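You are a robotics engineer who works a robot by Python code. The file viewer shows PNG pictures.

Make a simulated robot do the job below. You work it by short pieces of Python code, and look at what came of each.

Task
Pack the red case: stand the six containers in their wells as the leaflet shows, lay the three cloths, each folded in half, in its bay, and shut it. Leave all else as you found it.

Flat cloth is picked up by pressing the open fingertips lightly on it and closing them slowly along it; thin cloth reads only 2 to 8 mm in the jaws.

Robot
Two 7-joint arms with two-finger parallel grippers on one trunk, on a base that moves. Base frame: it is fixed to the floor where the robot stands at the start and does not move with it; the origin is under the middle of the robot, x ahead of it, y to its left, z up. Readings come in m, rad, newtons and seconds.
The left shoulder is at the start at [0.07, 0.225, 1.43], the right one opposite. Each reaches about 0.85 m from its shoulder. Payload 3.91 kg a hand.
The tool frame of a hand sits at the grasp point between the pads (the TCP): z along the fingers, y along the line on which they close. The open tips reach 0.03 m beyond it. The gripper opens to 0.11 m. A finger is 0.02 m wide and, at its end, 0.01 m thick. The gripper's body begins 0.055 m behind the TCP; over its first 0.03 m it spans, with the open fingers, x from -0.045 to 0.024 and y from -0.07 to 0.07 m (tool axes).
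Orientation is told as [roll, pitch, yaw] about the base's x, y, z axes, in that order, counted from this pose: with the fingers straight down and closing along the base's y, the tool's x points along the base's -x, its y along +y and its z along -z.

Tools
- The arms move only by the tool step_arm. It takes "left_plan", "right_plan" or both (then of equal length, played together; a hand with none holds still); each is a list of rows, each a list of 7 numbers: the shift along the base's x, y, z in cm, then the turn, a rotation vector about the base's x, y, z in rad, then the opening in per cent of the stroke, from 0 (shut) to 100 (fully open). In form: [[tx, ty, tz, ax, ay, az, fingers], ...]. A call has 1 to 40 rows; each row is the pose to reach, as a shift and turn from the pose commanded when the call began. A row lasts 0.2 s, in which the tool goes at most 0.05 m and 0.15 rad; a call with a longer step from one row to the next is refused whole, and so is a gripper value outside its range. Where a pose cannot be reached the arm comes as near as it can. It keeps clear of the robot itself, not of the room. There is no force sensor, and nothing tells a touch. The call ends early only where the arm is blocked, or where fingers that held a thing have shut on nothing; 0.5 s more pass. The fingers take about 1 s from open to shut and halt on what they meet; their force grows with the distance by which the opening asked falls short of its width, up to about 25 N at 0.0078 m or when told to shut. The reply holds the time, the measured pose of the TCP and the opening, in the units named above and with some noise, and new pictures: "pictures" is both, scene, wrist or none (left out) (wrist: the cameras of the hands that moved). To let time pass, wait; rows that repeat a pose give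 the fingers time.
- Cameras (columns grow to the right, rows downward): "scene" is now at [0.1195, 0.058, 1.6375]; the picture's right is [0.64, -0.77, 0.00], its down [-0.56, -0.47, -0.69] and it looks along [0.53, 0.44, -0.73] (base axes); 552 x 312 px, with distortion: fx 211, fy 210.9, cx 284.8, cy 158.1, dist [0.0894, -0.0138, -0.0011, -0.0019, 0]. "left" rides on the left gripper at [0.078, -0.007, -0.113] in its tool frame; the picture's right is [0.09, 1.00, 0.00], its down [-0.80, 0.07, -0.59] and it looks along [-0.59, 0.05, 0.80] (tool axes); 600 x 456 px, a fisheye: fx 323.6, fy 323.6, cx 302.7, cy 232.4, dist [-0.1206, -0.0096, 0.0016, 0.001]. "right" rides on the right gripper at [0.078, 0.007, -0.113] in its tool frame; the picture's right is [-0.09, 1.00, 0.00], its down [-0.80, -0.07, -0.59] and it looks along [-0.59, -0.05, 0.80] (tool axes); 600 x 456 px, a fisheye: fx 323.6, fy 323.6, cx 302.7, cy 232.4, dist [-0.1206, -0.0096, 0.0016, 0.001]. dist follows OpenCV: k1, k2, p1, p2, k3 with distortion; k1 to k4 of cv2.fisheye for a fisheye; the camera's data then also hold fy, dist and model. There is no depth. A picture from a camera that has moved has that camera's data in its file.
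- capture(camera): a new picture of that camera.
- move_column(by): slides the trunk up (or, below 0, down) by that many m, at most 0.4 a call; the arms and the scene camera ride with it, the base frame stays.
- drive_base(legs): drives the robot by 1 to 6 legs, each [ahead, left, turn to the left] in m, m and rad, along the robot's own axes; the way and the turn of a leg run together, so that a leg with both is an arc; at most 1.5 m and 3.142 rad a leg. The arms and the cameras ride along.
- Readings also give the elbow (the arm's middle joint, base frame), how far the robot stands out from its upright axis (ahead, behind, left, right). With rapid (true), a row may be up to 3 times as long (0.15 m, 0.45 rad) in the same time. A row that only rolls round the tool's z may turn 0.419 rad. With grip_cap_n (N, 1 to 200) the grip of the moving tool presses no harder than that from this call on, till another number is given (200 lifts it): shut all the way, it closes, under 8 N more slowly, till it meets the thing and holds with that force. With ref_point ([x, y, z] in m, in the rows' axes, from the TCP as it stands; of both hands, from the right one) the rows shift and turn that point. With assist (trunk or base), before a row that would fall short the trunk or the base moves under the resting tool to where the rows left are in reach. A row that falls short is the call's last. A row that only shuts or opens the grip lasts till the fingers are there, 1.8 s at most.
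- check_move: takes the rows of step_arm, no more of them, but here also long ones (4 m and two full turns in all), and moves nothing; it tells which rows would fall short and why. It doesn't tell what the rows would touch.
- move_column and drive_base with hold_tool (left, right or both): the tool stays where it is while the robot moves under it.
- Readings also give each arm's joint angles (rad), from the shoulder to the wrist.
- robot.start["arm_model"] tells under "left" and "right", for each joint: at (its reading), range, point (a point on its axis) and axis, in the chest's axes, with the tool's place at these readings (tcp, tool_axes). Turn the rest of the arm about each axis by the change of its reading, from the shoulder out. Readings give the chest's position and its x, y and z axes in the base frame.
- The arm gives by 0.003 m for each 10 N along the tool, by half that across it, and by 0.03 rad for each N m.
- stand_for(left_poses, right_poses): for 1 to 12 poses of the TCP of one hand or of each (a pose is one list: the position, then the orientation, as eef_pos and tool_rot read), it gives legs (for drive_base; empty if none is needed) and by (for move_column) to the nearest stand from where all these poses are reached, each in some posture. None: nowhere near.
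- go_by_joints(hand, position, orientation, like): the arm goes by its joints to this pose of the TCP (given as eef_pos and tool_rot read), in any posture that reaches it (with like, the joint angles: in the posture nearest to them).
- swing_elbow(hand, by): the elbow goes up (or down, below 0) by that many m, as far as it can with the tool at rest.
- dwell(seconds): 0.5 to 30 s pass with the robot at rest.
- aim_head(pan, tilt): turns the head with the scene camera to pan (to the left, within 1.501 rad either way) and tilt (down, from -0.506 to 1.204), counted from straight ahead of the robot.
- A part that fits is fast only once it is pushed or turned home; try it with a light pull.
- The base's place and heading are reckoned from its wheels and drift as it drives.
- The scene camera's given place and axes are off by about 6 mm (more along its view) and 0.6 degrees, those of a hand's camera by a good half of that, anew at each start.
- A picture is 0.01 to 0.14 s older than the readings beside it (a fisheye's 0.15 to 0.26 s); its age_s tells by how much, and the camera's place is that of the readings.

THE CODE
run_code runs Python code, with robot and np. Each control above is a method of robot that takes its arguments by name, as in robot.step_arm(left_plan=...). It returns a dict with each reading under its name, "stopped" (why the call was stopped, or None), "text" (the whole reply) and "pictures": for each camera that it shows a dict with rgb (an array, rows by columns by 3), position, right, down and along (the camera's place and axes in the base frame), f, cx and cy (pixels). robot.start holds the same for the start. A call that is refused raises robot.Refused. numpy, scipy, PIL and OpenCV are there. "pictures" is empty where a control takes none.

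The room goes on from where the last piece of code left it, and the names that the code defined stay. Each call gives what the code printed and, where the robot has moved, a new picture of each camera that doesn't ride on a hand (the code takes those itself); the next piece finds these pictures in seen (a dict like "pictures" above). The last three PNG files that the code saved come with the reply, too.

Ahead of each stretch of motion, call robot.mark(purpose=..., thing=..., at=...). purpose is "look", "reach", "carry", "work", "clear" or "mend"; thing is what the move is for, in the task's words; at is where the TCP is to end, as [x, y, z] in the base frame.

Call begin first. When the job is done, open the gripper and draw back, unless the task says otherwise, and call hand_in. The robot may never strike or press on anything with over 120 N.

Request:
begin()

```text
The code runs in /workdir/runs/start0.
time: 0.0
left_eef_pos: [0.3573, 0.5003, 1.0723]
left_tool_rot: [-0.002, 0.002, 0.0]
left_finger_gap: 0.1102
left_joint angles: [-0.079, 1.653, -0.302, 1.763, -1.18, 0.01, 1.756]
left_elbow: [0.091, 0.524, 1.448]
right_eef_pos: [0.4435, 0.0104, 1.0845]
right_tool_rot: [-0.002, 0.002, 0.0]
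right_finger_gap: 0.1102
right_joint angles: [0.236, -0.141, -0.548, 1.719, 0.01, -1.991, 0.555]
right_elbow: [0.156, -0.172, 1.147]
trunk travel left (down, up): [-0.925, 0.015]
robot x, y, heading: [0.0001, 0.0007, -0.0]
stands out: [0.5, 0.26, 0.59, 0.28]
chest position: [0.0042, 0.0035, 1.4301]
chest axes: [[1.0, 0.0, -0.003], [0.0, 1.0, -0.0025], [0.003, 0.0025, 1.0]]
head pan, tilt: [0.695, 0.808]
at 0 s; pictures: scene
```

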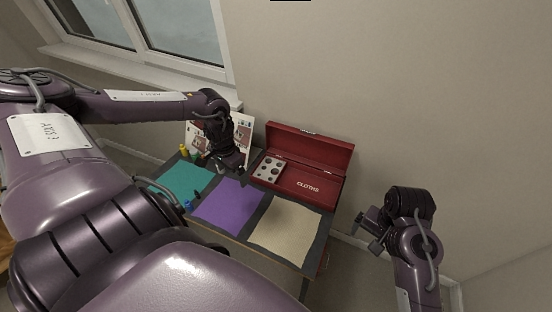

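```python
import numpy as np, cv2
from PIL import Image
print(robot.start.keys())
print(robot.start['text'])
print(robot.start['arm_model'])
def save(p,name,scale=1):
    im=Image.fromarray(p['rgb'] if isinstance(p,dict) else p)
    if scale!=1: im=im.resize((int(im.width*scale),int(im.height*scale)),Image.LANCZOS)
    im.save(name)
S0=robot.start['pictures']['scene']
print({k:v for k,v in S0.items() if k!='rgb'})
save(S0,'s0.png',3)
L0=robot.capture(camera='left')['pictures']['left']; save(L0,'l0.png',2)
R0=robot.capture(camera='right')['pictures']['right']; save(R0,'r0.png',2)
print({k:v for k,v in L0.items() if k!='rgb'})
```

```text
dict_keys(['stopped', 'text', 'time', 'left_eef_pos', 'left_tool_rot', 'left_finger_gap', 'left_joint angles', 'left_elbow', 'right_eef_pos', 'right_tool_rot', 'right_finger_gap', 'right_joint angles', 'right_elbow', 'trunk travel left (down, up)', 'robot x, y, heading', 'stands out', 'chest position', 'chest axes', 'head pan, tilt', 'pictures', 'arm_model'])
time: 0.0
left_eef_pos: [0.3573, 0.5003, 1.0723]
left_tool_rot: [-0.002, 0.002, 0.0]
left_finger_gap: 0.1102
left_joint angles: [-0.079, 1.653, -0.302, 1.763, -1.18, 0.01, 1.756]
left_elbow: [0.091, 0.524, 1.448]
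right_eef_pos: [0.4435, 0.0104, 1.0845]
right_tool_rot: [-0.002, 0.002, 0.0]
right_finger_gap: 0.1102
right_joint angles: [0.236, -0.141, -0.548, 1.719, 0.01, -1.991, 0.555]
right_elbow: [0.156, -0.172, 1.147]
trunk travel left (down, up): [-0.925, 0.015]
robot x, y, heading: [0.0001, 0.0007, -0.0]
stands out: [0.5, 0.26, 0.59, 0.28]
chest position: [0.0042, 0.0035, 1.4301]
chest axes: [[1.0, 0.0, -0.003], [0.0, 1.0, -0.0025], [0.003, 0.0025, 1.0]]
head pan, tilt: [0.695, 0.808]
{'left': {'at': [-0.07924, 1.6537, -0.30124, 1.76278, -1.18037, 0.0096, 1.75563], 'range': [[-1.15192, 2.96706], [-0.40143, 2.56563], [-2.56563, 2.56563], [0.03491, 2.51327], [-1.46608, 1.46608], [-2.00713, 2.00713], [-3.00197, 3.00197]], 'point': [[0.0658, 0.1515, 0.0008], [0.0658, 0.2215, 0.0009], [0.0663, 0.3111, 0.0086], [0.0863, 0.5209, 0.0191], [0.3497, 0.4935, -0.0881], [0.3501, 0.4944, -0.1631], [0.3504, 0.4946, -0.2181]], 'axis': [[0.0, -1.0, -0.0025], [0.9971, 0.0002, -0.0763], [-0.0063, -0.9964, -0.085], [-0.3684, 0.0814, -0.9261], [-0.1835, -0.9829, -0.0133], [-0.983, 0.1836, -0.0038], [-0.0044, -0.003, 1.0]], 'slides': [False, False, False, False, False, False, False], 'tcp': [0.351, 0.495, -0.3531], 'tool_axes': [[-1.0, -0.0001, -0.0044], [-0.0001, 1.0, 0.003], [0.0044, 0.003, -1.0]]}, 'right': {'at': [0.23527, -0.1419, -0.54803, 1.7188, 0.01082, -1.99125, 0.55501], 'range': [[-1.15192, 2.96706], [-0.40143, 2.56563], [-2.56563, 2.56563], [0.03491, 2.51327], [-1.46608, 1.46608], [-2.00713, 2.00713], [-3.00197, 3.00197]], 'point': [[0.0658, -0.1585, 0.0], [0.0658, -0.2285, -0.0002], [0.0868, -0.2156, -0.0867], [0.1521, -0.1751, -0.2832], [0.3782, -0.0316, -0.1836], [0.4363, 0.0044, -0.1526], [0.4365, 0.0046, -0.2076]], 'axis': [[0.0, -1.0, -0.0025], [-0.9717, 0.0006, -0.2361], [0.2337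, 0.1438, -0.9616], [0.5348, -0.845, 0.0036], [0.3509, 0.2182, -0.9106], [0.5265, -0.8502, -0.0008], [0.0043, 0.0036, -1.0]], 'slides': [False, False, False, False, False, False, False], 'tcp': [0.4371, 0.005, -0.3426], 'tool_axes': [[-1.0, 0.0006, -0.0043], [0.0006, 1.0, 0.0036], [0.0043, 0.0036, -1.0]]}}
{'position': array([0.1195, 0.058 , 1.6375]), 'right': array([ 0.6407, -0.7678,  0.    ]), 'down': array([-0.5575, -0.4651, -0.6877]), 'along': array([ 0.528 ,  0.4406, -0.726 ]), 'f': 211.0, 'cx': 284.8, 'cy': 158.1, 'fy': 210.9, 'dist': array([ 0.0894, -0.0138, -0.0011, -0.0019,  0.    ]), 'model': 'radial', 'age_s': 0.08}
{'position': array([0.2797, 0.4935, 1.1852]), 'right': array([-8.840e-02,  9.961e-01, -3.000e-04]), 'down': array([0.8021, 0.0714, 0.5928]), 'along': array([ 0.5906,  0.0522, -0.8053]), 'f': 323.6, 'cx': 302.7, 'cy': 232.4, 'fy': 323.6, 'dist': array([-0.1206, -0.0096,  0.0016,  0.001 ]), 'model': 'fisheye', 'age_s': 0.184}
at 0 s; pictures: s0.png, l0.png, r0.png
```

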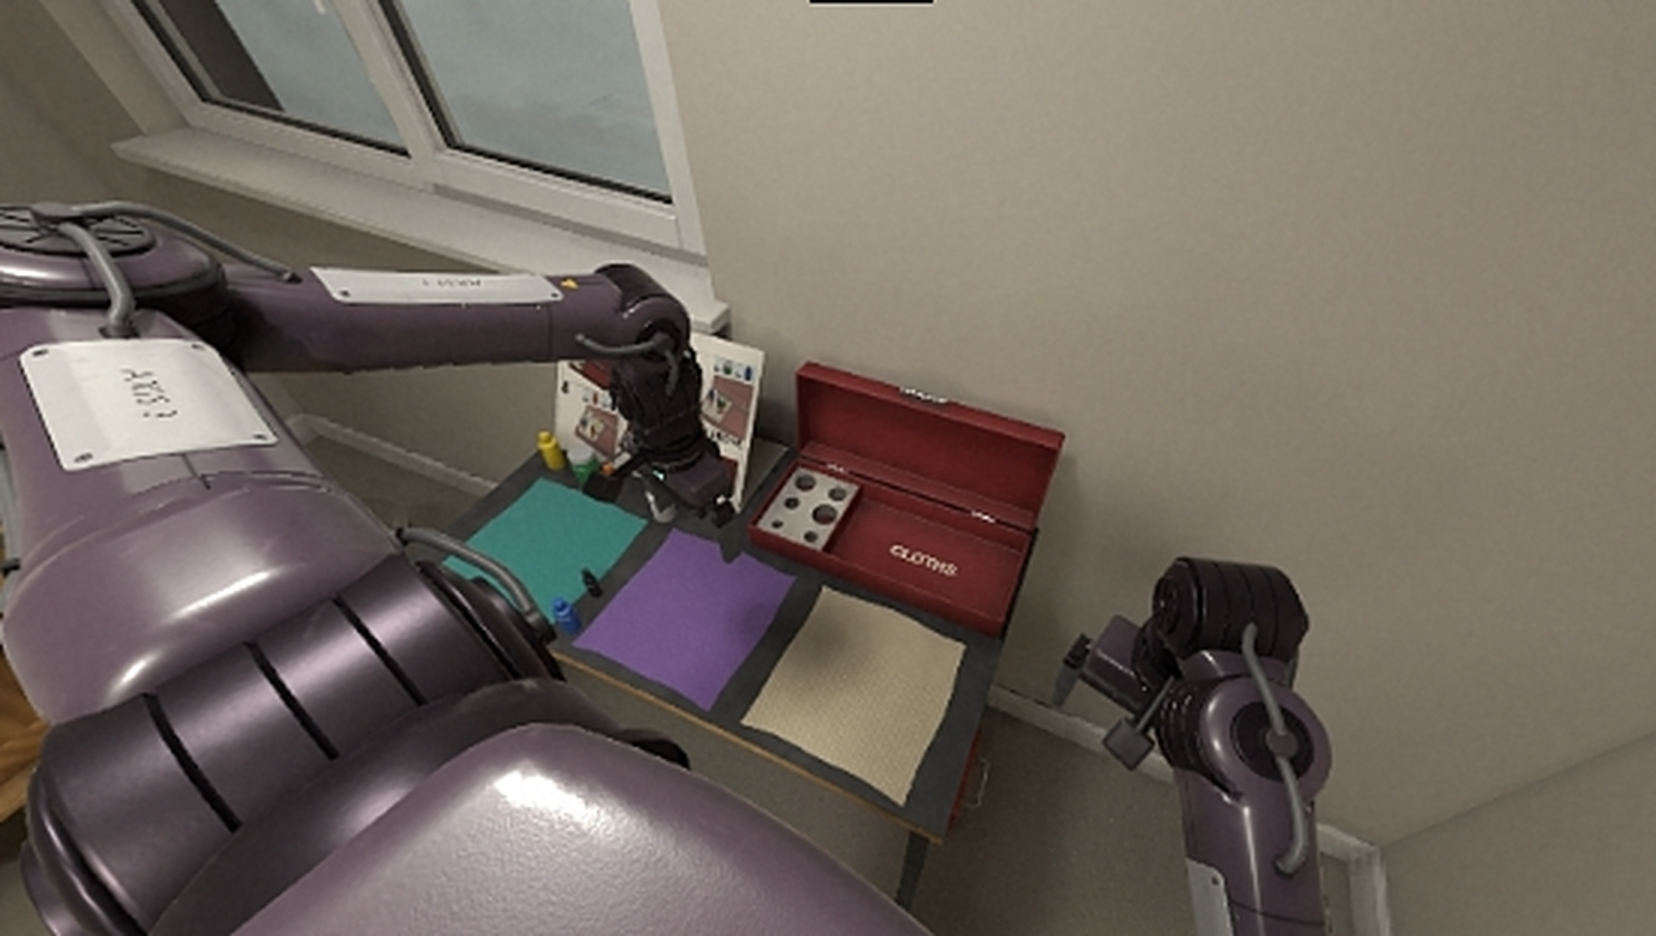

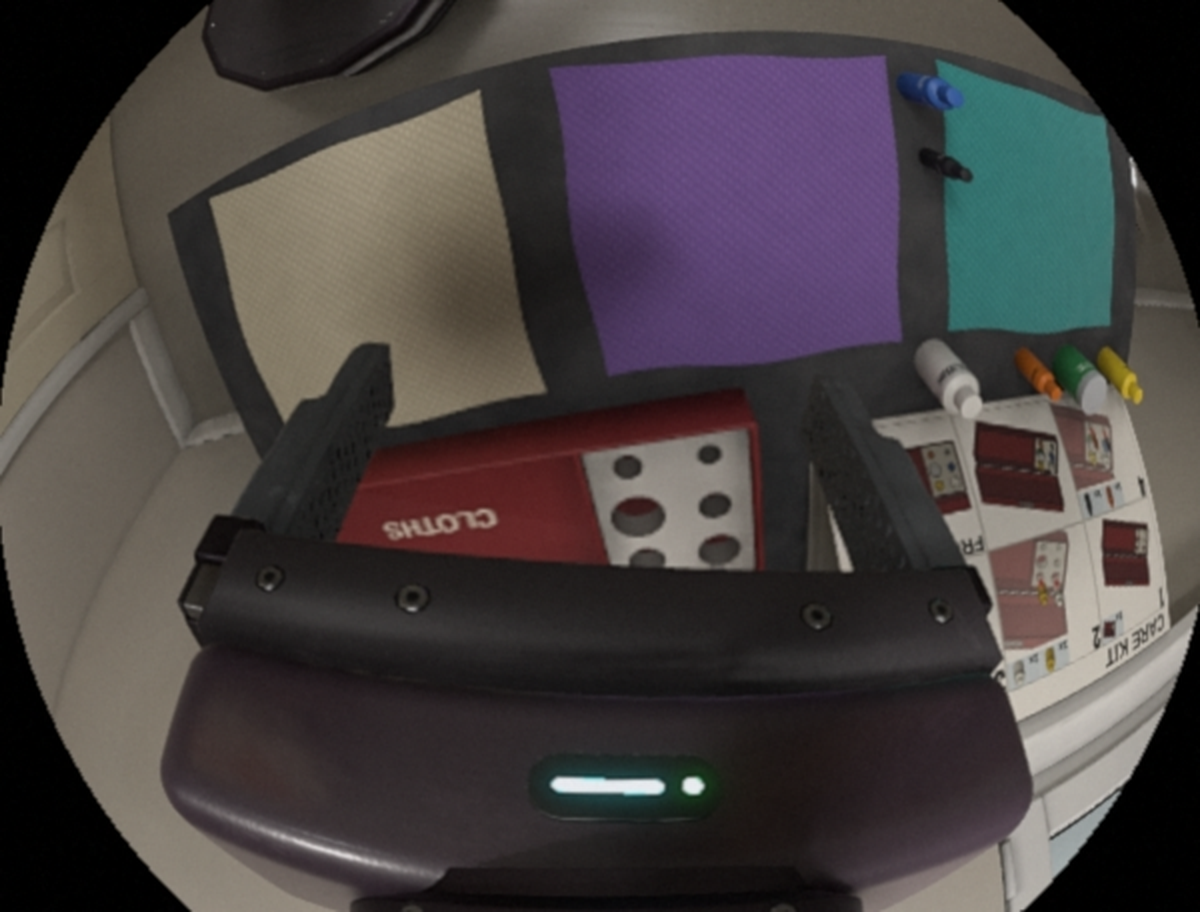

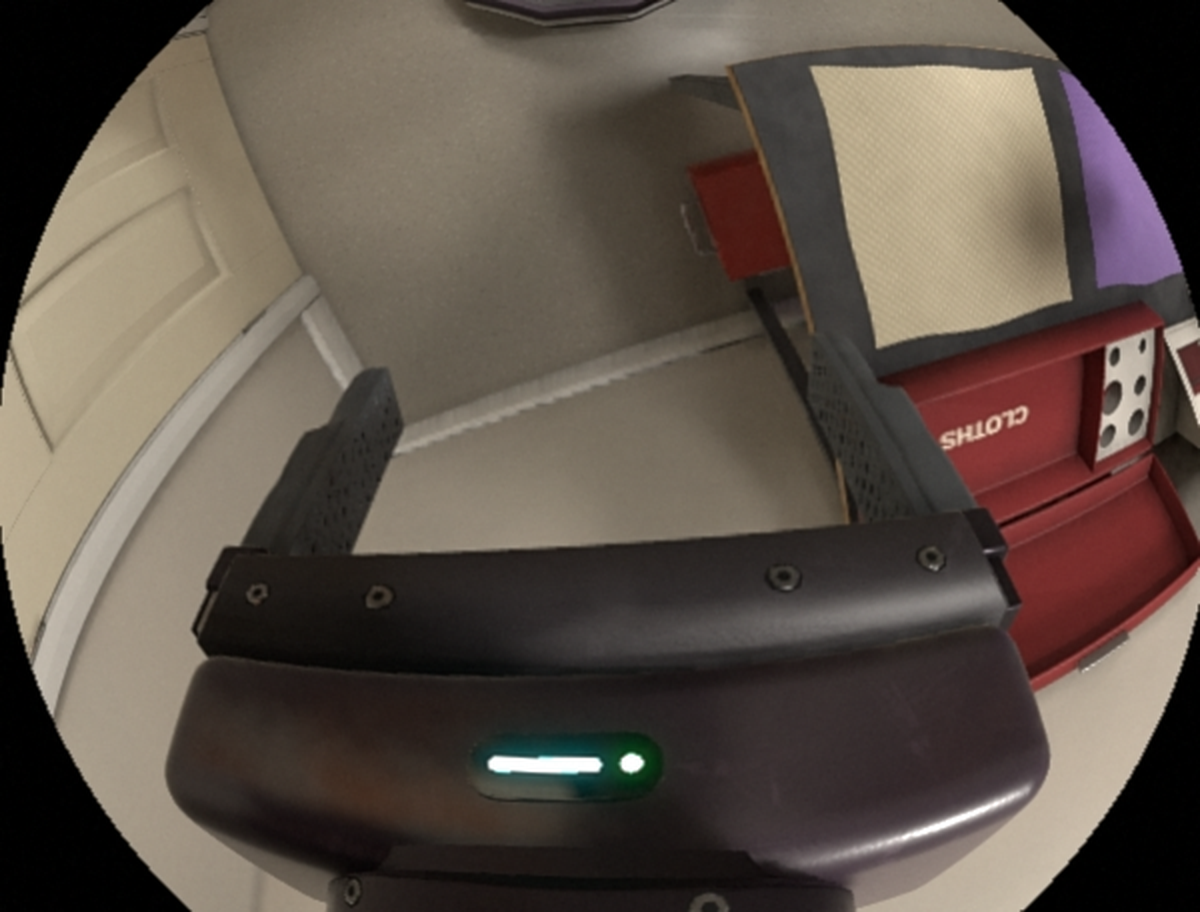

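```python
from scipy.spatial.transform import Rotation as Rot
def Kmat(p): return np.array([[p['f'],0,p['cx']],[0,p.get('fy',p['f']),p['cy']],[0,0,1.]])
def Rcam(p):
    M=np.array([p['right'],p['down'],p['along']],float).T
    U,_,Vt=np.linalg.svd(M); return U@Vt
def rays(p,uv):
    uv=np.asarray(uv,float).reshape(-1,1,2)
    if p['model']=='fisheye':
        xy=(uv.reshape(-1,2)-[p['cx'],p['cy']])/[p['f'],p['fy']]
        rd=np.linalg.norm(xy,axis=1); k=p['dist']; th=rd.copy()
        for _ in range(30):
            f=th*(1+k[0]*th**2+k[1]*th**4+k[2]*th**6+k[3]*th**8)-rd
            df=1+3*k[0]*th**2+5*k[1]*th**4+7*k[2]*th**6+9*k[3]*th**8
            th=th-f/df
        d=np.c_[xy/np.maximum(rd,1e-9)[:,None]*np.sin(th)[:,None],np.cos(th)]
    else:
        xy=cv2.undistortPointsIter(uv,Kmat(p),np.array(p['dist']),None,None,(3,100,1e-9)).reshape(-1,2)
        d=np.c_[xy,np.ones(len(xy))]; d/=np.linalg.norm(d,axis=1)[:,None]
    return d@Rcam(p).T
def proj(p,P):
    P=np.asarray(P,float).reshape(-1,3); c=(P-p['position'])@Rcam(p)
    if p['model']=='fisheye':
        r=np.linalg.norm(c[:,:2],axis=1); th=np.arctan2(r,c[:,2]); k=p['dist']
        rd=th*(1+k[0]*th**2+k[1]*th**4+k[2]*th**6+k[3]*th**8)
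        return c[:,:2]/np.maximum(r,1e-9)[:,None]*rd[:,None]*[p['f'],p['fy']]+[p['cx'],p['cy']]
    return cv2.projectPoints(c.reshape(-1,1,3),np.zeros(3),np.zeros(3),Kmat(p),np.array(p['dist']))[0].reshape(-1,2)
def onz(p,uv,z):
    d=rays(p,uv); t=(z-p['position'][2])/d[:,2]
    return p['position']+d*t[:,None]
def tri(*obs):
    A=np.zeros((3,3));b=np.zeros(3);L=[]
    for p,uv in obs:
        d=rays(p,uv)[0]; M=np.eye(3)-np.outer(d,d); A+=M; b+=M@p['position']; L.append((M,p['position']))
    X=np.linalg.solve(A,b)
    return X,[round(float(np.linalg.norm(M@(X-o))),4) for M,o in L]
def crop(p,box,name,scale=6,grid=10,flip=False):
    x0,y0,x1,y1=box
    rgb=p['rgb'] if isinstance(p,dict) else p
    im=cv2.resize(rgb[y0:y1,x0:x1],None,fx=scale,fy=scale,interpolation=cv2.INTER_CUBIC).copy()
    if grid:
        for x in range((x0//grid+1)*grid,x1,grid):
            X=int((x-x0+.5)*scale); cv2.line(im,(X,0),(X,6),(255,255,0),1); cv2.putText(im,str(x),(X-12,18),0,0.38,(255,255,0),1)
        for y in range((y0//grid+1)*grid,y1,grid):
            Y=int((y-y0+.5)*scale); cv2.line(im,(0,Y),(6,Y),(255,255,0),1); cv2.putText(im,str(y),(8,Y+4),0,0.38,(255,255,0),1)
    if flip: im=im[::-1,::-1]
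    Image.fromarray(np.ascontiguousarray(im)).save(name)
np.set_printoptions(precision=4,suppress=True,linewidth=160)
def s3(x,y): return ((x+.5)/3-.5,(y+.5)/3-.5)
def s2(x,y): return ((x+.5)/2-.5,(y+.5)/2-.5)
print('beige near-right',tri((S0,s3(904,804)),(L0,s2(211,199)),(R0,s2(810,66))))
print('beige near-left',tri((S0,s3(742,722)),(L0,s2(481,90)),(R0,s2(1032,68))))
print('beige far-left',tri((S0,s3(823,586)),(L0,s2(547,392)),(R0,s2(1072,299))))
print('beige far-right',tri((S0,s3(966,645)),(R0,s2(877,348))))
print('purple near-right',tri((S0,s3(710,710)),(L0,s2(551,69)),(R0,s2(1059,70))))
print('purple far-right',tri((S0,s3(796,577)),(L0,s2(609,375)),(R0,s2(1097,286))))
print('purple far-left',tri((S0,s3(672,529)),(L0,s2(902,340))))
print('purple near-left',tri((S0,s3(574,645)),(L0,s2(885,57))))
print('teal far-right',tri((S0,s3(647,519)),(L0,s2(949,330))))
print('teal far-left',tri((S0,s3(541,478)),(L0,s2(1110,325))))
print('table near-right',tri((S0,s3(944,838)),(L0,s2(168,215)),(R0,s2(731,66))))
crop(L0,(420,160,600,370),'a.png',6,flip=True,grid=0)
crop(S0,(140,100,360,290),'b.png',6)
```

```text
beige near-right (array([0.3578, 0.1724, 0.7466]), [0.0073, 0.0002, 0.0071])
beige near-left (array([0.295 , 0.41  , 0.7479]), [0.0064, 0.0012, 0.0055])
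beige far-left (array([0.5359, 0.4719, 0.7457]), [0.0059, 0.0025, 0.0038])
beige far-right (array([0.6195, 0.2456, 0.7048]), [0.0031, 0.0031])
purple near-right (array([0.2782, 0.4569, 0.7483]), [0.0065, 0.0012, 0.0055])
purple far-right (array([0.5181, 0.519 , 0.7443]), [0.0074, 0.0026, 0.005])
purple far-left (array([0.4359, 0.725 , 0.7954]), [0.0026, 0.0026])
purple near-left (array([0.2182, 0.6804, 0.7723]), [0.0003, 0.0003])
teal far-right (array([0.3992, 0.7222, 0.8572]), [0.004, 0.004])
teal far-left (array([0.3764, 1.0418, 0.7468]), [0.0064, 0.0064])
table near-right (array([0.3622, 0.1124, 0.7447]), [0.0065, 0.0011, 0.0068])
at 0 s; pictures: a.png, b.png
```

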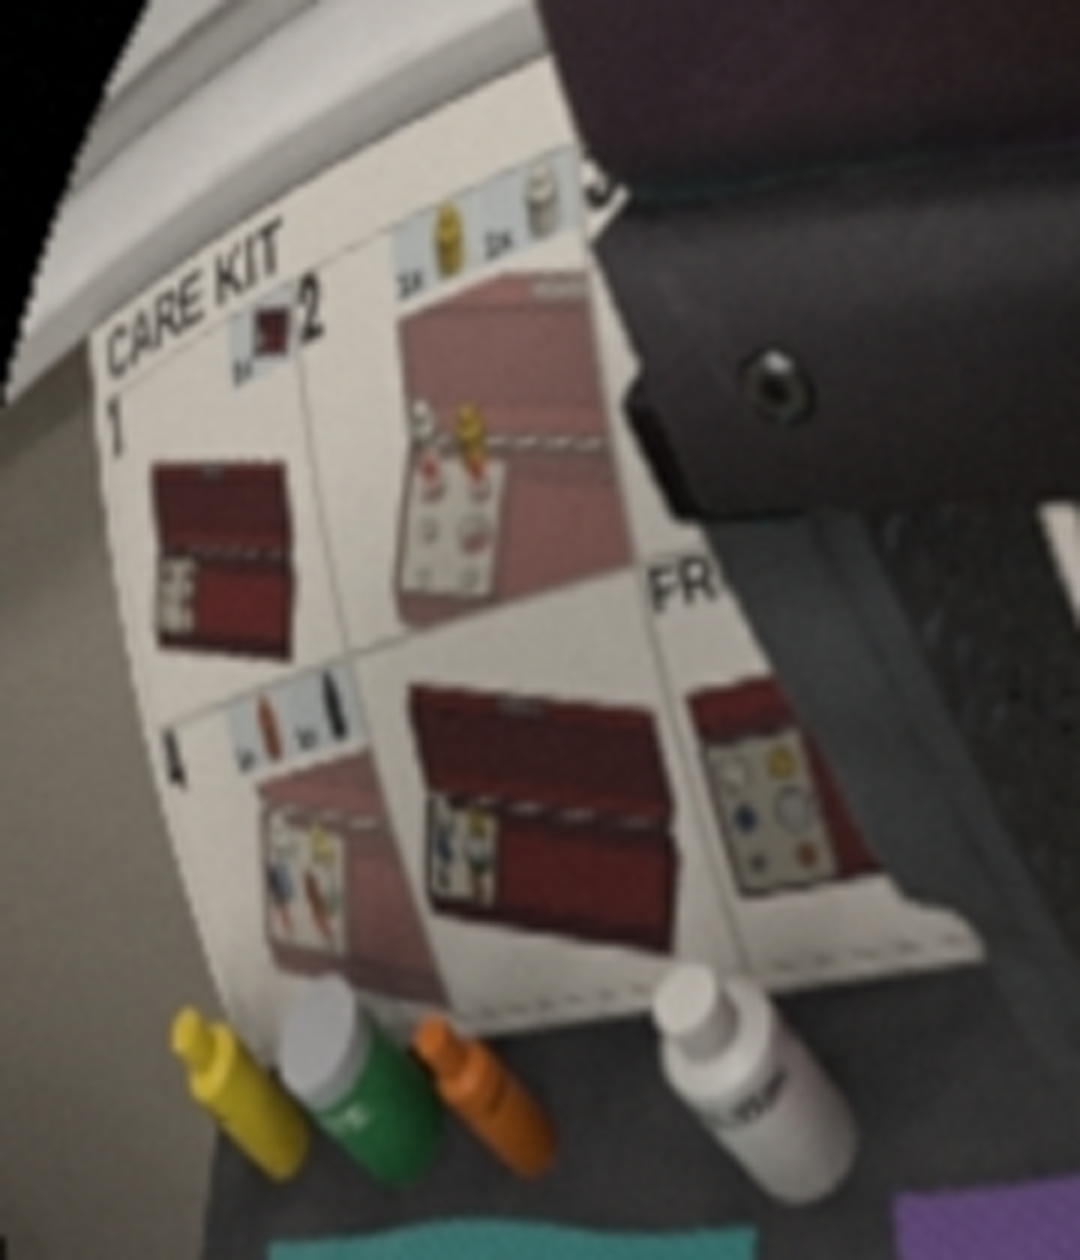

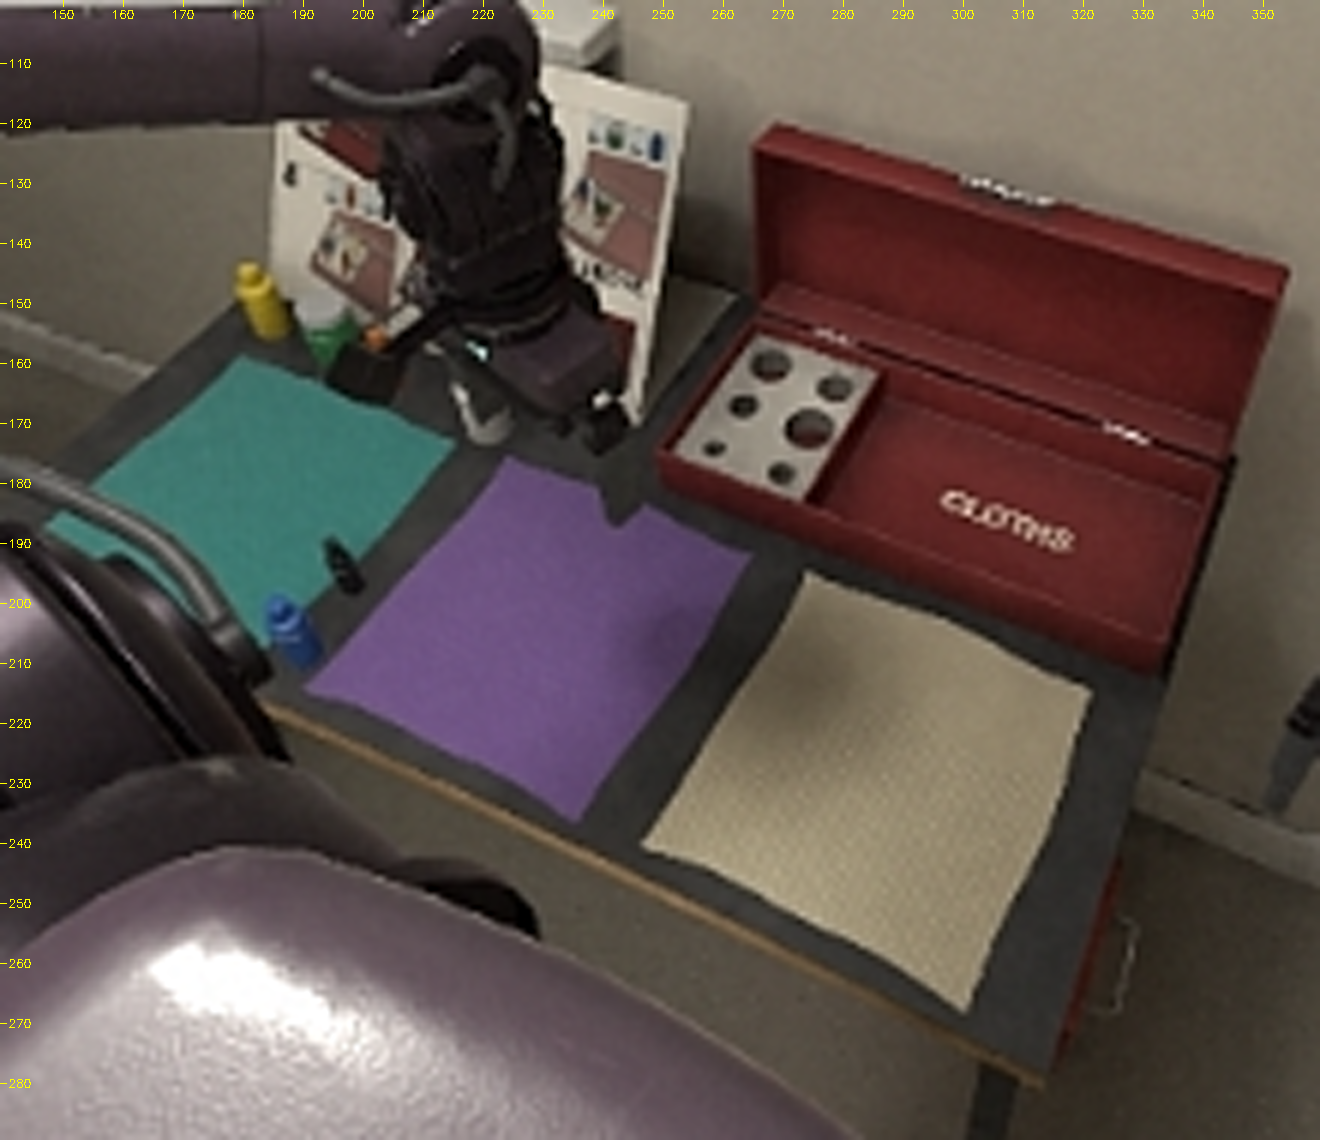

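```python
def ortho(p,z,xr,yr,res=0.001,yaw=0.0,origin=(0,0),name=None,grid=0.05,marks=None):
    # picture: up = +u (ahead), left = +v
    us=np.arange(xr[1],xr[0],-res); vs=np.arange(yr[1],yr[0],-res)
    V,U=np.meshgrid(vs,us); c,s=np.cos(yaw),np.sin(yaw)
    P=np.stack([origin[0]+c*U-s*V,origin[1]+s*U+c*V,np.full(U.shape,z)],-1).reshape(-1,3)
    uv=proj(p,P).reshape(U.shape+(2,)).astype(np.float32)
    im=cv2.remap(p['rgb'],uv[...,0],uv[...,1],cv2.INTER_CUBIC)
    raw=im.copy()
    if name:
        if grid:
            ov=im.copy()
            for u in np.arange(np.ceil(xr[0]/grid)*grid,xr[1],grid):
                r=int(round((xr[1]-u)/res)); cv2.line(ov,(0,r),(im.shape[1],r),(255,255,0),1); cv2.putText(im,'%.2f'%u,(2,r-2),0,0.4,(255,255,255),1);cv2.putText(ov,'%.2f'%u,(2,r-2),0,0.4,(255,255,255),1)
            for v in np.arange(np.ceil(yr[0]/grid)*grid,yr[1],grid):
                k=int(round((yr[1]-v)/res)); cv2.line(ov,(k,0),(k,im.shape[0]),(255,255,0),1); cv2.putText(im,'%.2f'%v,(k+2,12),0,0.4,(255,255,255),1); cv2.putText(ov,'%.2f'%v,(k+2,12),0,0.4,(255,255,255),1)
            im=cv2.addWeighted(im,0.75,ov,0.25,0)
        if marks is not None:
            for m in marks:
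                cv2.drawMarker(im,(int(round((yr[1]-m[1])/res)),int(round((xr[1]-m[0])/res))),(0,255,0),0,9,1)
        Image.fromarray(im).save(name)
    return raw
TY=np.radians(14.6)
ortho(L0,0.747,(0.25,0.95),(-0.1,1.15),0.001,TY,name='a.png')
ortho(S0,0.747,(0.25,0.95),(-0.1,1.15),0.001,TY,name='b.png')
ortho(R0,0.747,(0.25,0.95),(-0.1,1.15),0.001,TY,name='c.png')
```

```text
at 0 s; pictures: a.png, b.png, c.png
```

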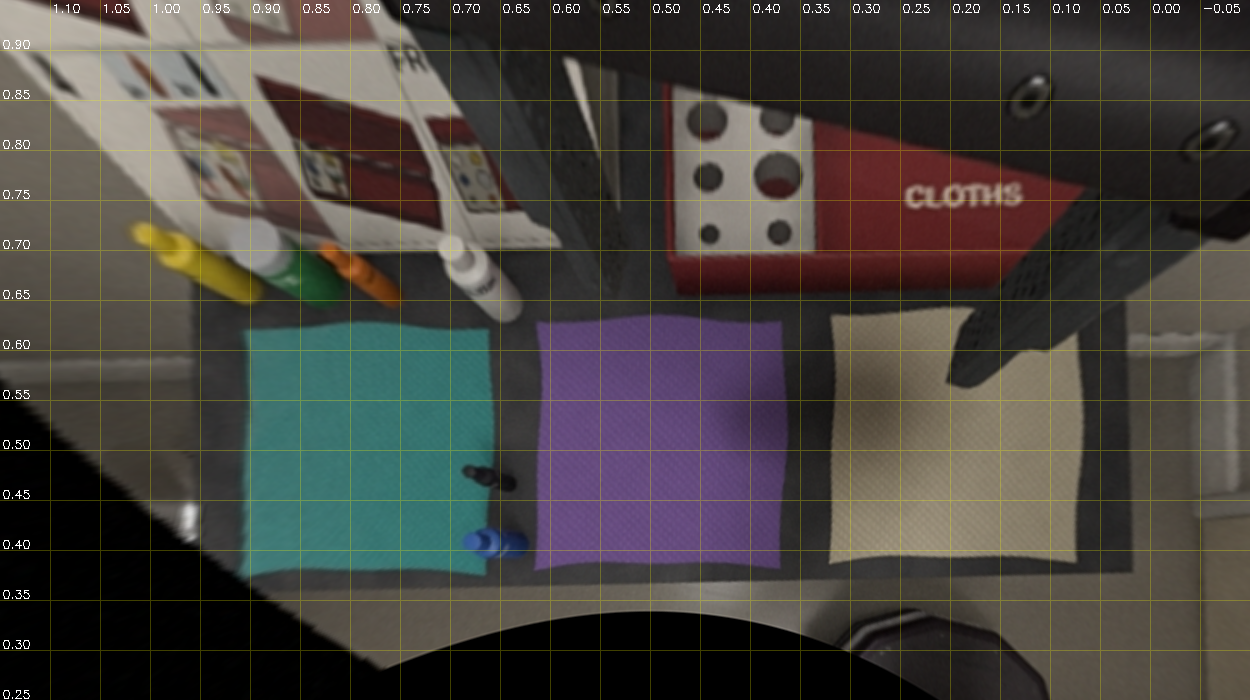

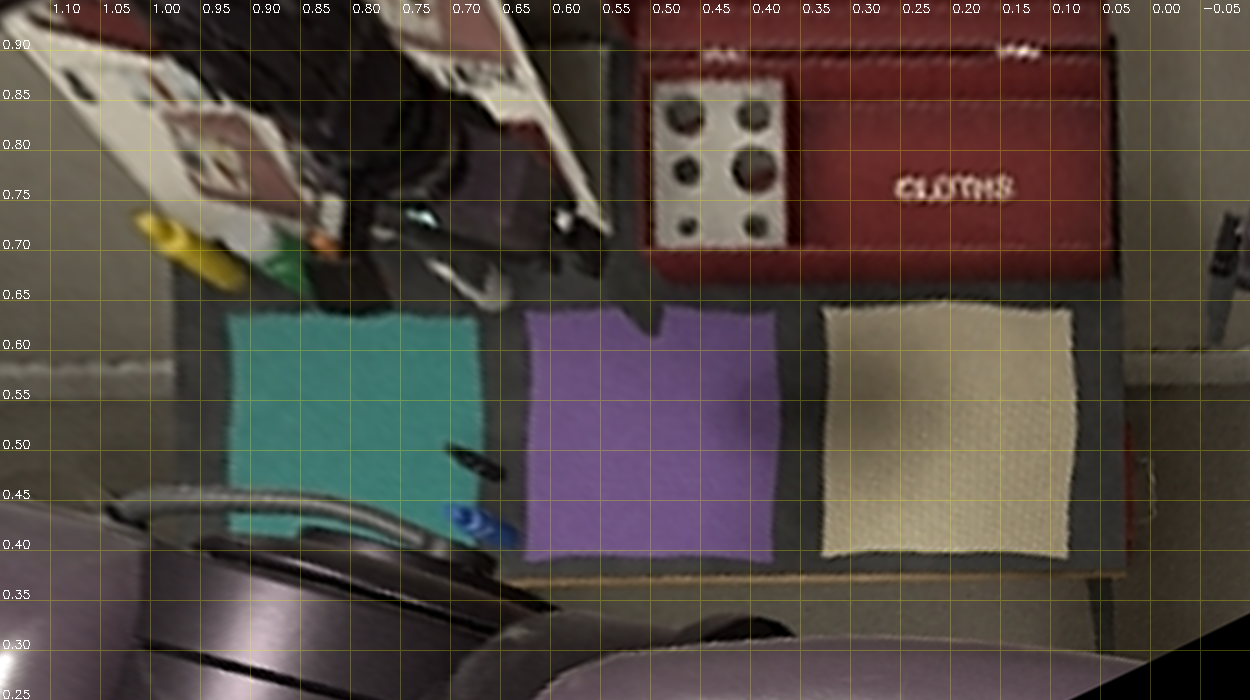

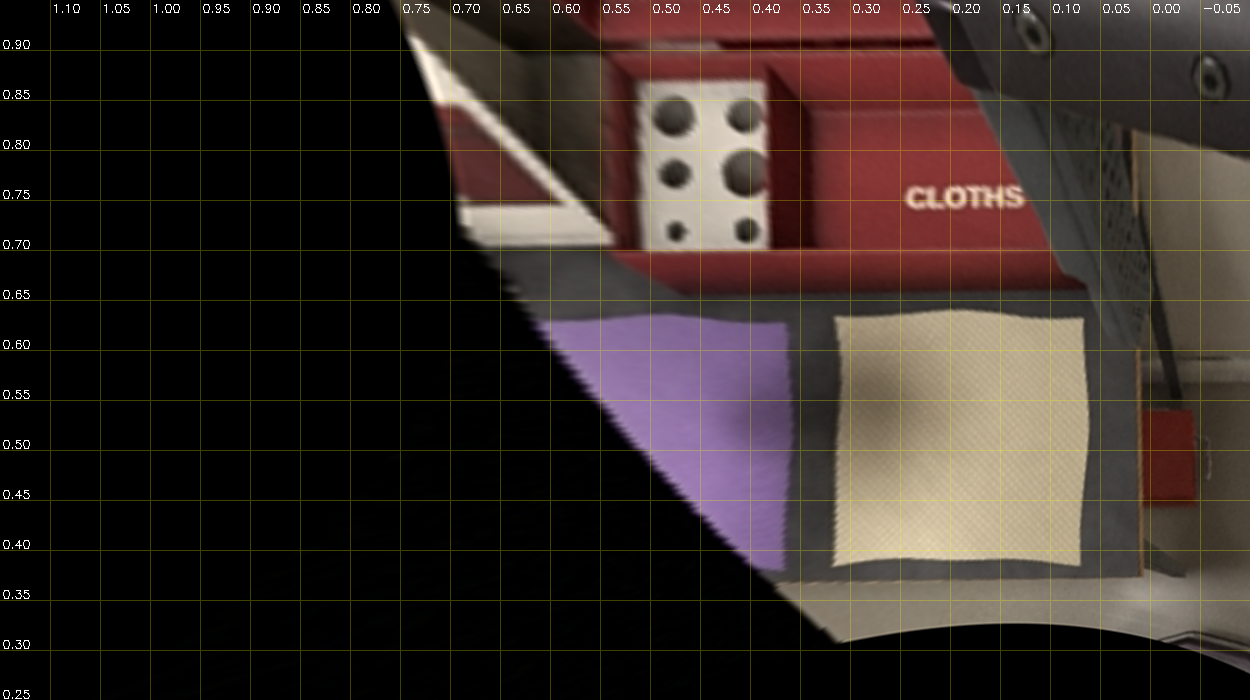

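```python
crop(R0,(430,130,600,360),'a.png',6)
crop(L0,(430,15,590,220),'b.png',6)
crop(L0,(160,180,420,295),'c.png',6)
```

```text
at 0 s; pictures: a.png, b.png, c.png
```

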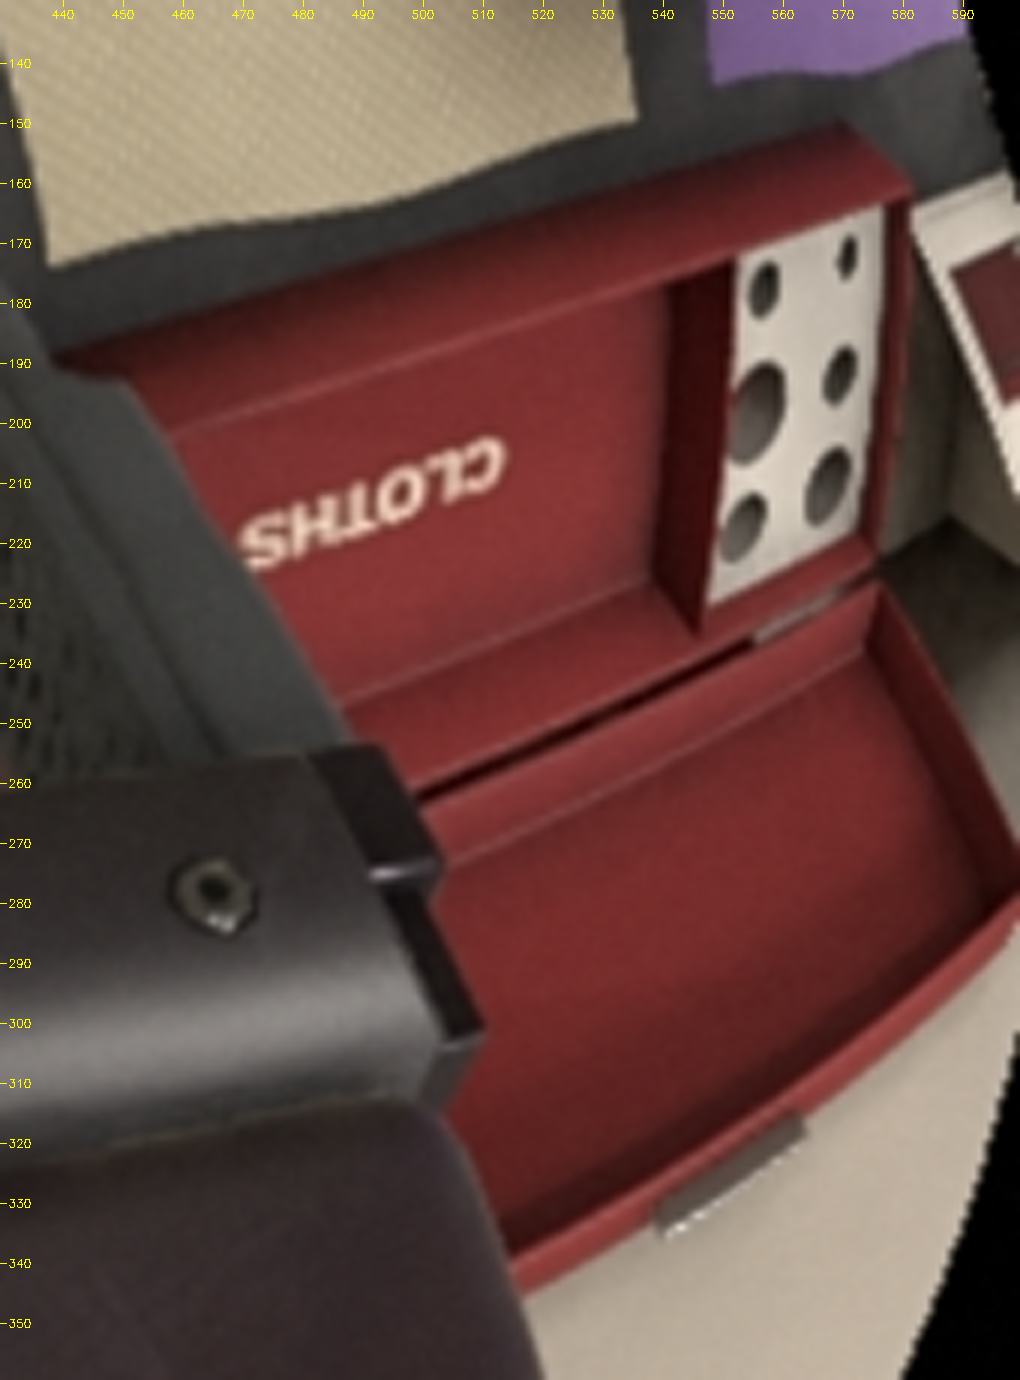

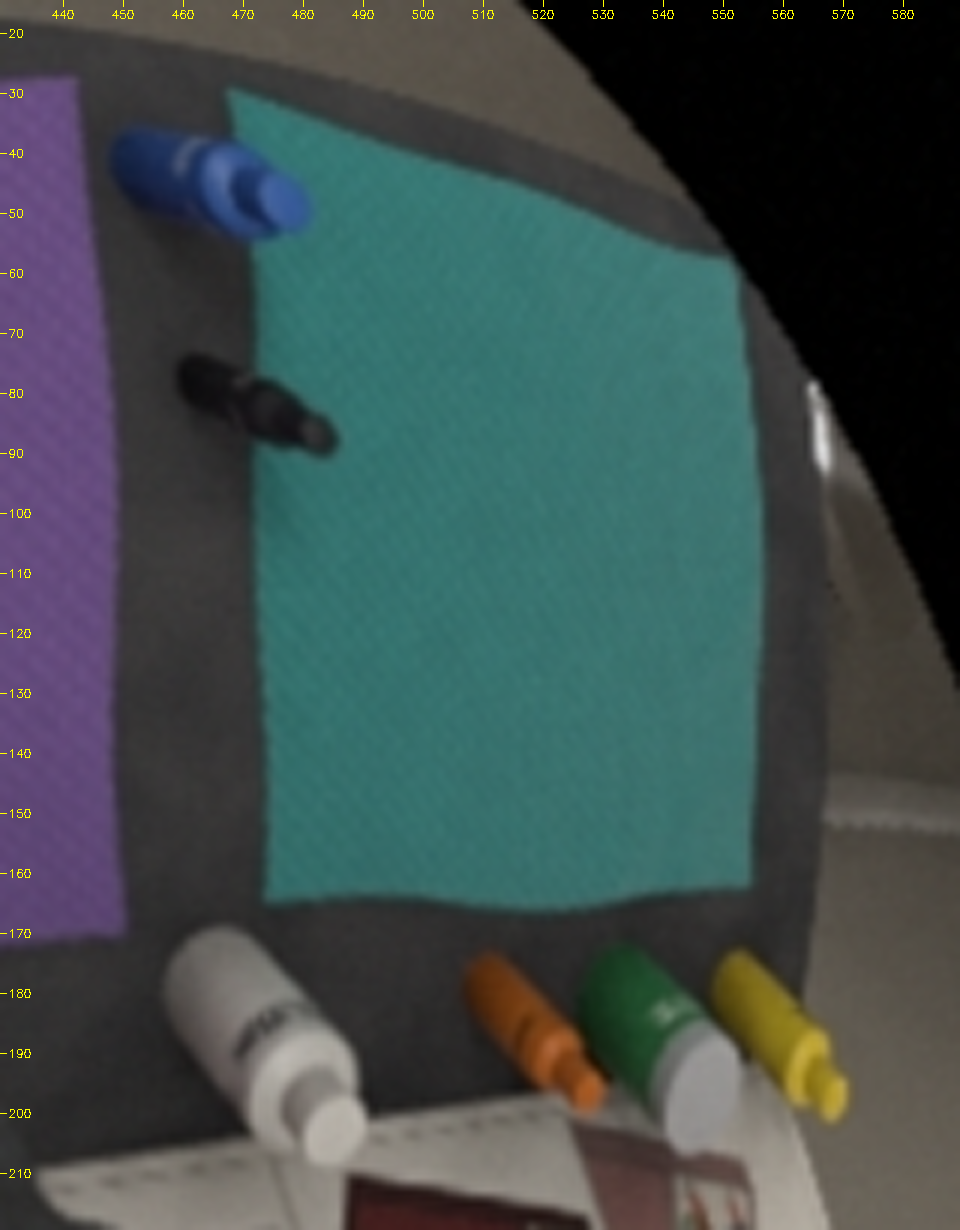

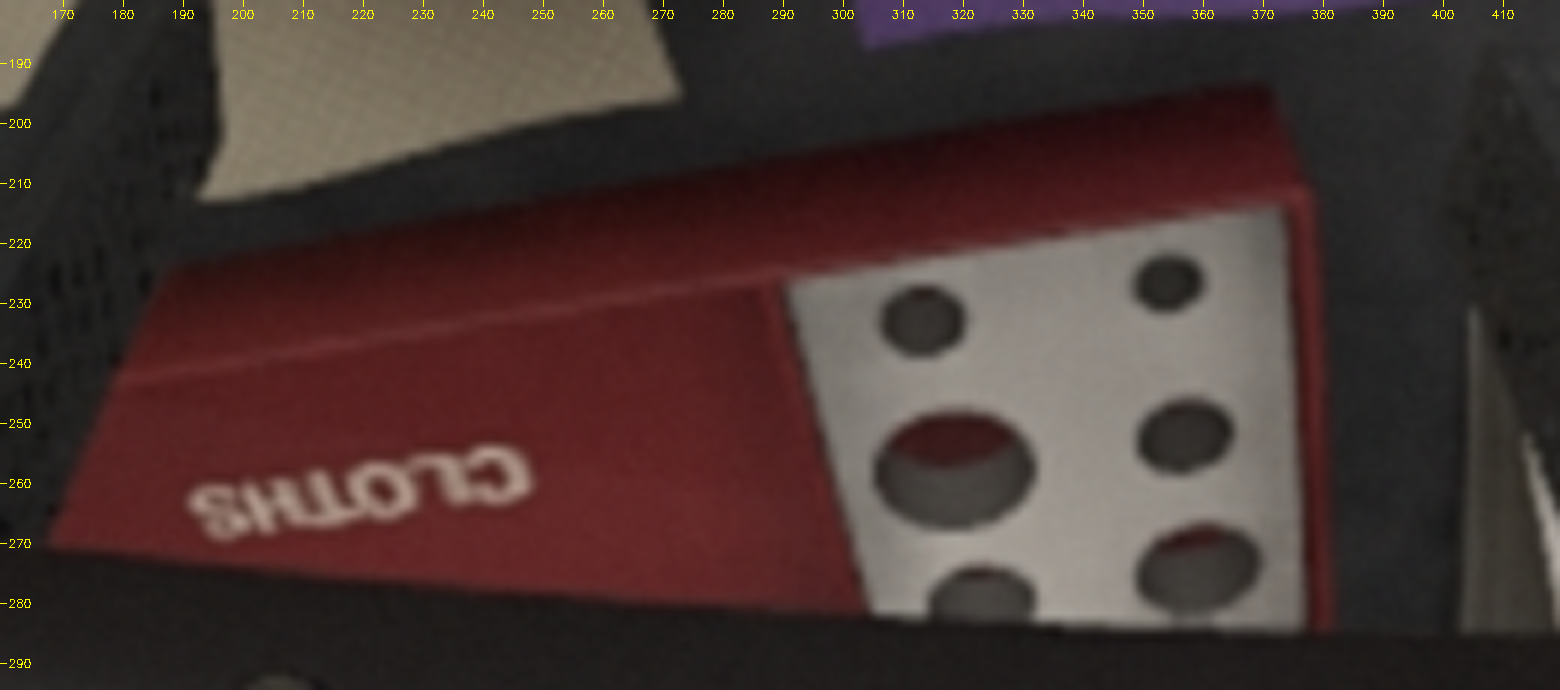

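```python
TY=np.radians(15.4)
def T2(P,yaw=None):
    yaw=TY if yaw is None else yaw
    P=np.asarray(P,float); return P@Rot.from_euler('z',yaw).as_matrix()
def B2(Q,yaw=None):
    yaw=TY if yaw is None else yaw
    Q=np.asarray(Q,float); return Q@Rot.from_euler('z',yaw).as_matrix().T
def cp(box,s): return lambda x,y:(box[0]+(x+.5)/s-.5,box[1]+(y+.5)/s-.5)
ra=cp((430,130),6); lb=cp((430,15),6); lc=cp((160,180),6); sb=cp((140,100),6)
def show(n,*o):
    X,e=tri(*o); print(n,T2(X),e); return X
show('well black',(L0,lc(1168,283)),(R0,ra(848,256)))
show('well orange',(L0,lc(922,321)),(R0,ra(764,289)))
show('well blue',(L0,lc(1185,435)),(R0,ra(840,376)))
show('well green',(L0,lc(955,470)),(R0,ra(757,414)))
show('well white',(L0,lc(1198,568)),(R0,ra(828,487)))
show('case front-left top',(L0,lc(1308,187)),(R0,ra(912,190)))
show('case front-left bottom',(L0,lc(1270,84)),(R0,ra(850,122)))
show('divider front top',(L0,lc(778,279)),(R0,ra(735,252)))
show('hinge left',(S0,sb(757,312)),(R0,ra(878,572)))
show('latch',(S0,sb(1005,190)),(R0,ra(738,1185)))
for n,uv in dict(lidTLfront=sb(753,150),lidTLback=sb(778,123),lidTRfront=sb(1280,297),lidTRback=sb(1290,268),hingeR=sb(1228,460),frontRtop=sb(1165,638),frontRbot=sb(1160,672)).items():
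    d=T2(rays(S0,uv)[0]); o=T2(S0['position'])
    v=0.48 if 'TL' in n else 0.04
    print(n,o+d*(v-o[1])/d[1], 'z=.8',o+d*(0.805-o[2])/d[2])
for n,(b,t) in dict(blue=((143,160),(284,203)),black=((198,376),(318,437)),white=((215,980),(334,1130)),orange=((488,984),(588,1088)),green=((622,1000),(700,1097)),yellow=((737,985),(832,1095))).items():
    B=onz(L0,lb(*b),0.747)[0]; d=rays(L0,lb(*t))[0]; o=L0['position']
    s=np.dot(B[:2]-o[:2],d[:2])/np.dot(d[:2],d[:2]); print(n,T2(B),'h',(o+s*d)[2]-0.747)
print('floor box',T2(onz(R0,[s2(690,167),s2(732,281)],0.2)))
print('leg foot',T2(onz(R0,[s2(675,78),s2(755,292)],0.0)))
print('base',onz(L0,[s2(205,30),s2(220,75),s2(280,88),s2(360,70),s2(430,35)],0.2))
print('base',onz(R0,[s2(468,3),s2(550,24),s2(640,17),s2(675,0)],0.2))
```

```text
well black [0.7007 0.4289 0.7763] [0.0001, 0.0001]
well orange [0.7018 0.3634 0.7754] [0.0, 0.0]
well blue [0.755  0.4294 0.7756] [0.0009, 0.0009]
well green [0.7555 0.3642 0.7754] [0.0007, 0.0007]
well white [0.8085 0.4298 0.7755] [0.0015, 0.0015]
case front-left top [0.6669 0.4651 0.7936] [0.0015, 0.0015]
case front-left bottom [0.6628 0.4641 0.7471] [0.0004, 0.0004]
divider front top [0.6738 0.331  0.7866] [0.0003, 0.0003]
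hinge left [0.8606 0.4758 0.791 ] [0.0013, 0.0013]
latch [0.9012 0.2552 0.9853] [0.001, 0.001]
lidTLfront [0.8876 0.48   0.9626] z=.8 [1.0643 0.5864 0.805 ]
lidTLback [0.9341 0.48   0.9597] z=.8 [1.1175 0.5841 0.805 ]
lidTRfront [ 2.3738  0.04   -0.35  ] z=.8 [1.0702 0.0308 0.805 ]
lidTRback [ 2.4837  0.04   -0.3547] z=.8 [1.1139 0.0308 0.805 ]
hingeR [ 2.9773  0.04   -1.6225] z=.8 [0.8576 0.0282 0.805 ]
frontRtop [ 1.3888  0.04   -0.2979] z=.8 [0.6718 0.031  0.805 ]
frontRbot [ 3.0654  0.04   -3.1299] z=.8 [0.6431 0.0269 0.805 ]
blue [0.4117 0.6266 0.747 ] h 0.0742769535105422
black [0.474  0.6345 0.747 ] h 0.06488715946625412
white [0.6543 0.6369 0.747 ] h 0.08029086546196373
orange [0.6647 0.7499 0.747 ] h 0.06441092253471281
green [0.6754 0.8225 0.747 ] h 0.0571691124938003
yellow [0.6733 0.8966 0.747 ] h 0.07147545768450014
floor box [[ 0.5503 -0.0123  0.2   ]
 [ 0.7626 -0.008   0.2   ]]
leg foot [[0.4027 0.038  0.    ]
 [0.8814 0.0456 0.    ]]
base [[ 0.0448 -0.2939  0.2   ]
 [ 0.1838 -0.2221  0.2   ]
 [ 0.2564 -0.0662  0.2   ]
 [ 0.253   0.0949  0.2   ]
 [ 0.2013  0.2125  0.2   ]]
base [[ 0.1885 -0.1821  0.2   ]
 [ 0.2589 -0.0583  0.2   ]
 [ 0.259   0.0791  0.2   ]
 [ 0.2258  0.1362  0.2   ]]
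at 0 s; pictures: none, as the robot has not moved
```

```python
from scipy.optimize import least_squares
AM=robot.start['arm_model']
R_DOWN=np.diag([-1.,1,-1])
def rpy2R(rpy): return Rot.from_euler('xyz',rpy).as_matrix()@R_DOWN
def R2rpy(R): return Rot.from_matrix(R@R_DOWN.T).as_euler('xyz')
def fk(h,q,allpts=False):
    m=AM[h]; R=np.eye(3); t=np.zeros(3); pts=[]
    for i in range(7):
        a=np.array(m['axis'][i]); a=a/np.linalg.norm(a); p=np.array(m['point'][i])
        pts.append(R@p+t)
        Ri=Rot.from_rotvec(a*(q[i]-m['at'][i])).as_matrix()
        t=R@(p-Ri@p)+t; R=R@Ri
    P=R@np.array(m['tcp'])+t; Rt=R@np.array(m['tool_axes']).T
    return (P,Rt,np.array(pts)) if allpts else (P,Rt)
def ik(h,P,R,q0=None,w=0.003,margin=0.05):
    m=AM[h]; rg=np.array(m['range']); q0=np.array(m['at'] if q0 is None else q0)
    def f(q):
        p,r=fk(h,q); return np.r_[p-P,0.2*Rot.from_matrix(r@R.T).as_rotvec(),w*(q-q0)]
    s=least_squares(f,np.clip(q0,rg[:,0]+margin+1e-3,rg[:,1]-margin-1e-3),bounds=(rg[:,0]+margin,rg[:,1]-margin),max_nfev=60)
    return s.x,np.linalg.norm(s.fun[:6])
def Rtool(yaw=0,tilt=0,side=0):
    # yaw about z first, then lean the fingers forward (+u) by tilt, and to the left (+v) by side
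    return Rot.from_euler('x',side).as_matrix()@Rot.from_euler('y',-tilt).as_matrix()@Rot.from_euler('z',yaw).as_matrix()@R_DOWN
def test(h,stand,cz,P,R,q0=None):
    Pc=np.array(P)-[stand[0]+0.004,stand[1]+0.0035,cz]
    q,e=ik(h,Pc,R,q0); return q,e
import time
t0=time.time()
for cz in (1.25,1.15):
  for st in ((0.15,0.40),(0.18,0.45)):
    print(cz,st)
    for n,P in dict(yel=(0.673,0.897,0.80),white=(0.654,0.637,0.81),blue=(0.41,0.627,0.80),wwell=(0.81,0.43,0.81),ywell=(0.81,0.364,0.81),ywellup=(0.81,0.364,0.90)).items():
        q,e=test('left',st,cz,P,Rtool(0)); print('  ',n,q.round(2),round(e,4))
print(time.time()-t0)
```

```text
1.25 (0.15, 0.4)
   yel [ 0.89  0.8  -0.78  0.64 -1.33 -0.46  1.17] 0.0004
   white [ 0.95  0.69 -1.17  1.32 -1.42 -0.44  2.07] 0.0002
   blue [ 0.16  1.03 -0.78  2.17 -1.42 -0.76  2.37] 0.0002
   wwell [ 1.09 -0.28 -0.17  0.14 -0.07 -1.22  0.39] 0.007
   ywell [ 1.07 -0.35 -0.23  0.16 -0.12 -1.18  0.53] 0.024
   ywellup [ 1.19 -0.35 -0.19  0.21 -0.29 -1.4   0.68] 0.0054
1.25 (0.18, 0.45)
   yel [ 0.7   0.89 -0.71  1.04 -1.39 -0.48  1.44] 0.0002
   white [ 0.97  0.66 -1.27  1.46 -1.42 -0.45  2.27] 0.0003
   blue [ 0.45  0.96 -1.19  2.22 -1.42 -0.82  2.64] 0.0006
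   wwell [ 1.04 -0.33 -0.27  0.2  -0.25 -1.26  0.65] 0.0017
   ywell [ 0.97 -0.35 -0.39  0.32 -0.43 -1.21  0.92] 0.0279
   ywellup [ 1.1  -0.35 -0.3   0.36 -0.75 -1.38  1.19] 0.0173
1.15 (0.15, 0.4)
   yel [ 1.31  1.01 -1.45  0.96 -1.42 -0.06  1.52] 0.0004
   white [ 1.43  0.79 -1.62  1.55 -1.42 -0.09  2.33] 0.0003
   blue [ 1.2   1.22 -1.6   2.46 -1.42 -0.37  2.78] 0.0007
   wwell [ 1.13 -0.21 -0.16  0.36 -0.74 -1.48  0.99] 0.0005
   ywell [ 1.2  -0.35 -0.18  0.21 -0.31 -1.42  0.7 ] 0.004
   ywellup [ 1.76 -0.35 -2.52  0.5  -0.99  0.93  2.67] 0.0215
1.15 (0.18, 0.45)
   yel [ 1.26  1.12 -1.42  1.3  -1.42 -0.09  1.74] 0.0004
   white [ 1.44  0.74 -1.65  1.69 -1.42 -0.11  2.52] 0.0003
   blue [ 1.21  1.03 -1.68  2.46 -1.42 -0.4   2.95] 0.0167
   wwell [ 1.08 -0.27 -0.19  0.43 -0.88 -1.51  1.21] 0.0003
   ywell [ 1.12 -0.35 -0.29  0.35 -0.79 -1.39  1.23] 0.0172
   ywellup [ 1.87 -0.35 -2.5   0.73 -0.79  0.9   2.95] 0.0255
1.0372912883758545
at 0 s; pictures: none, as the robot has not moved
```

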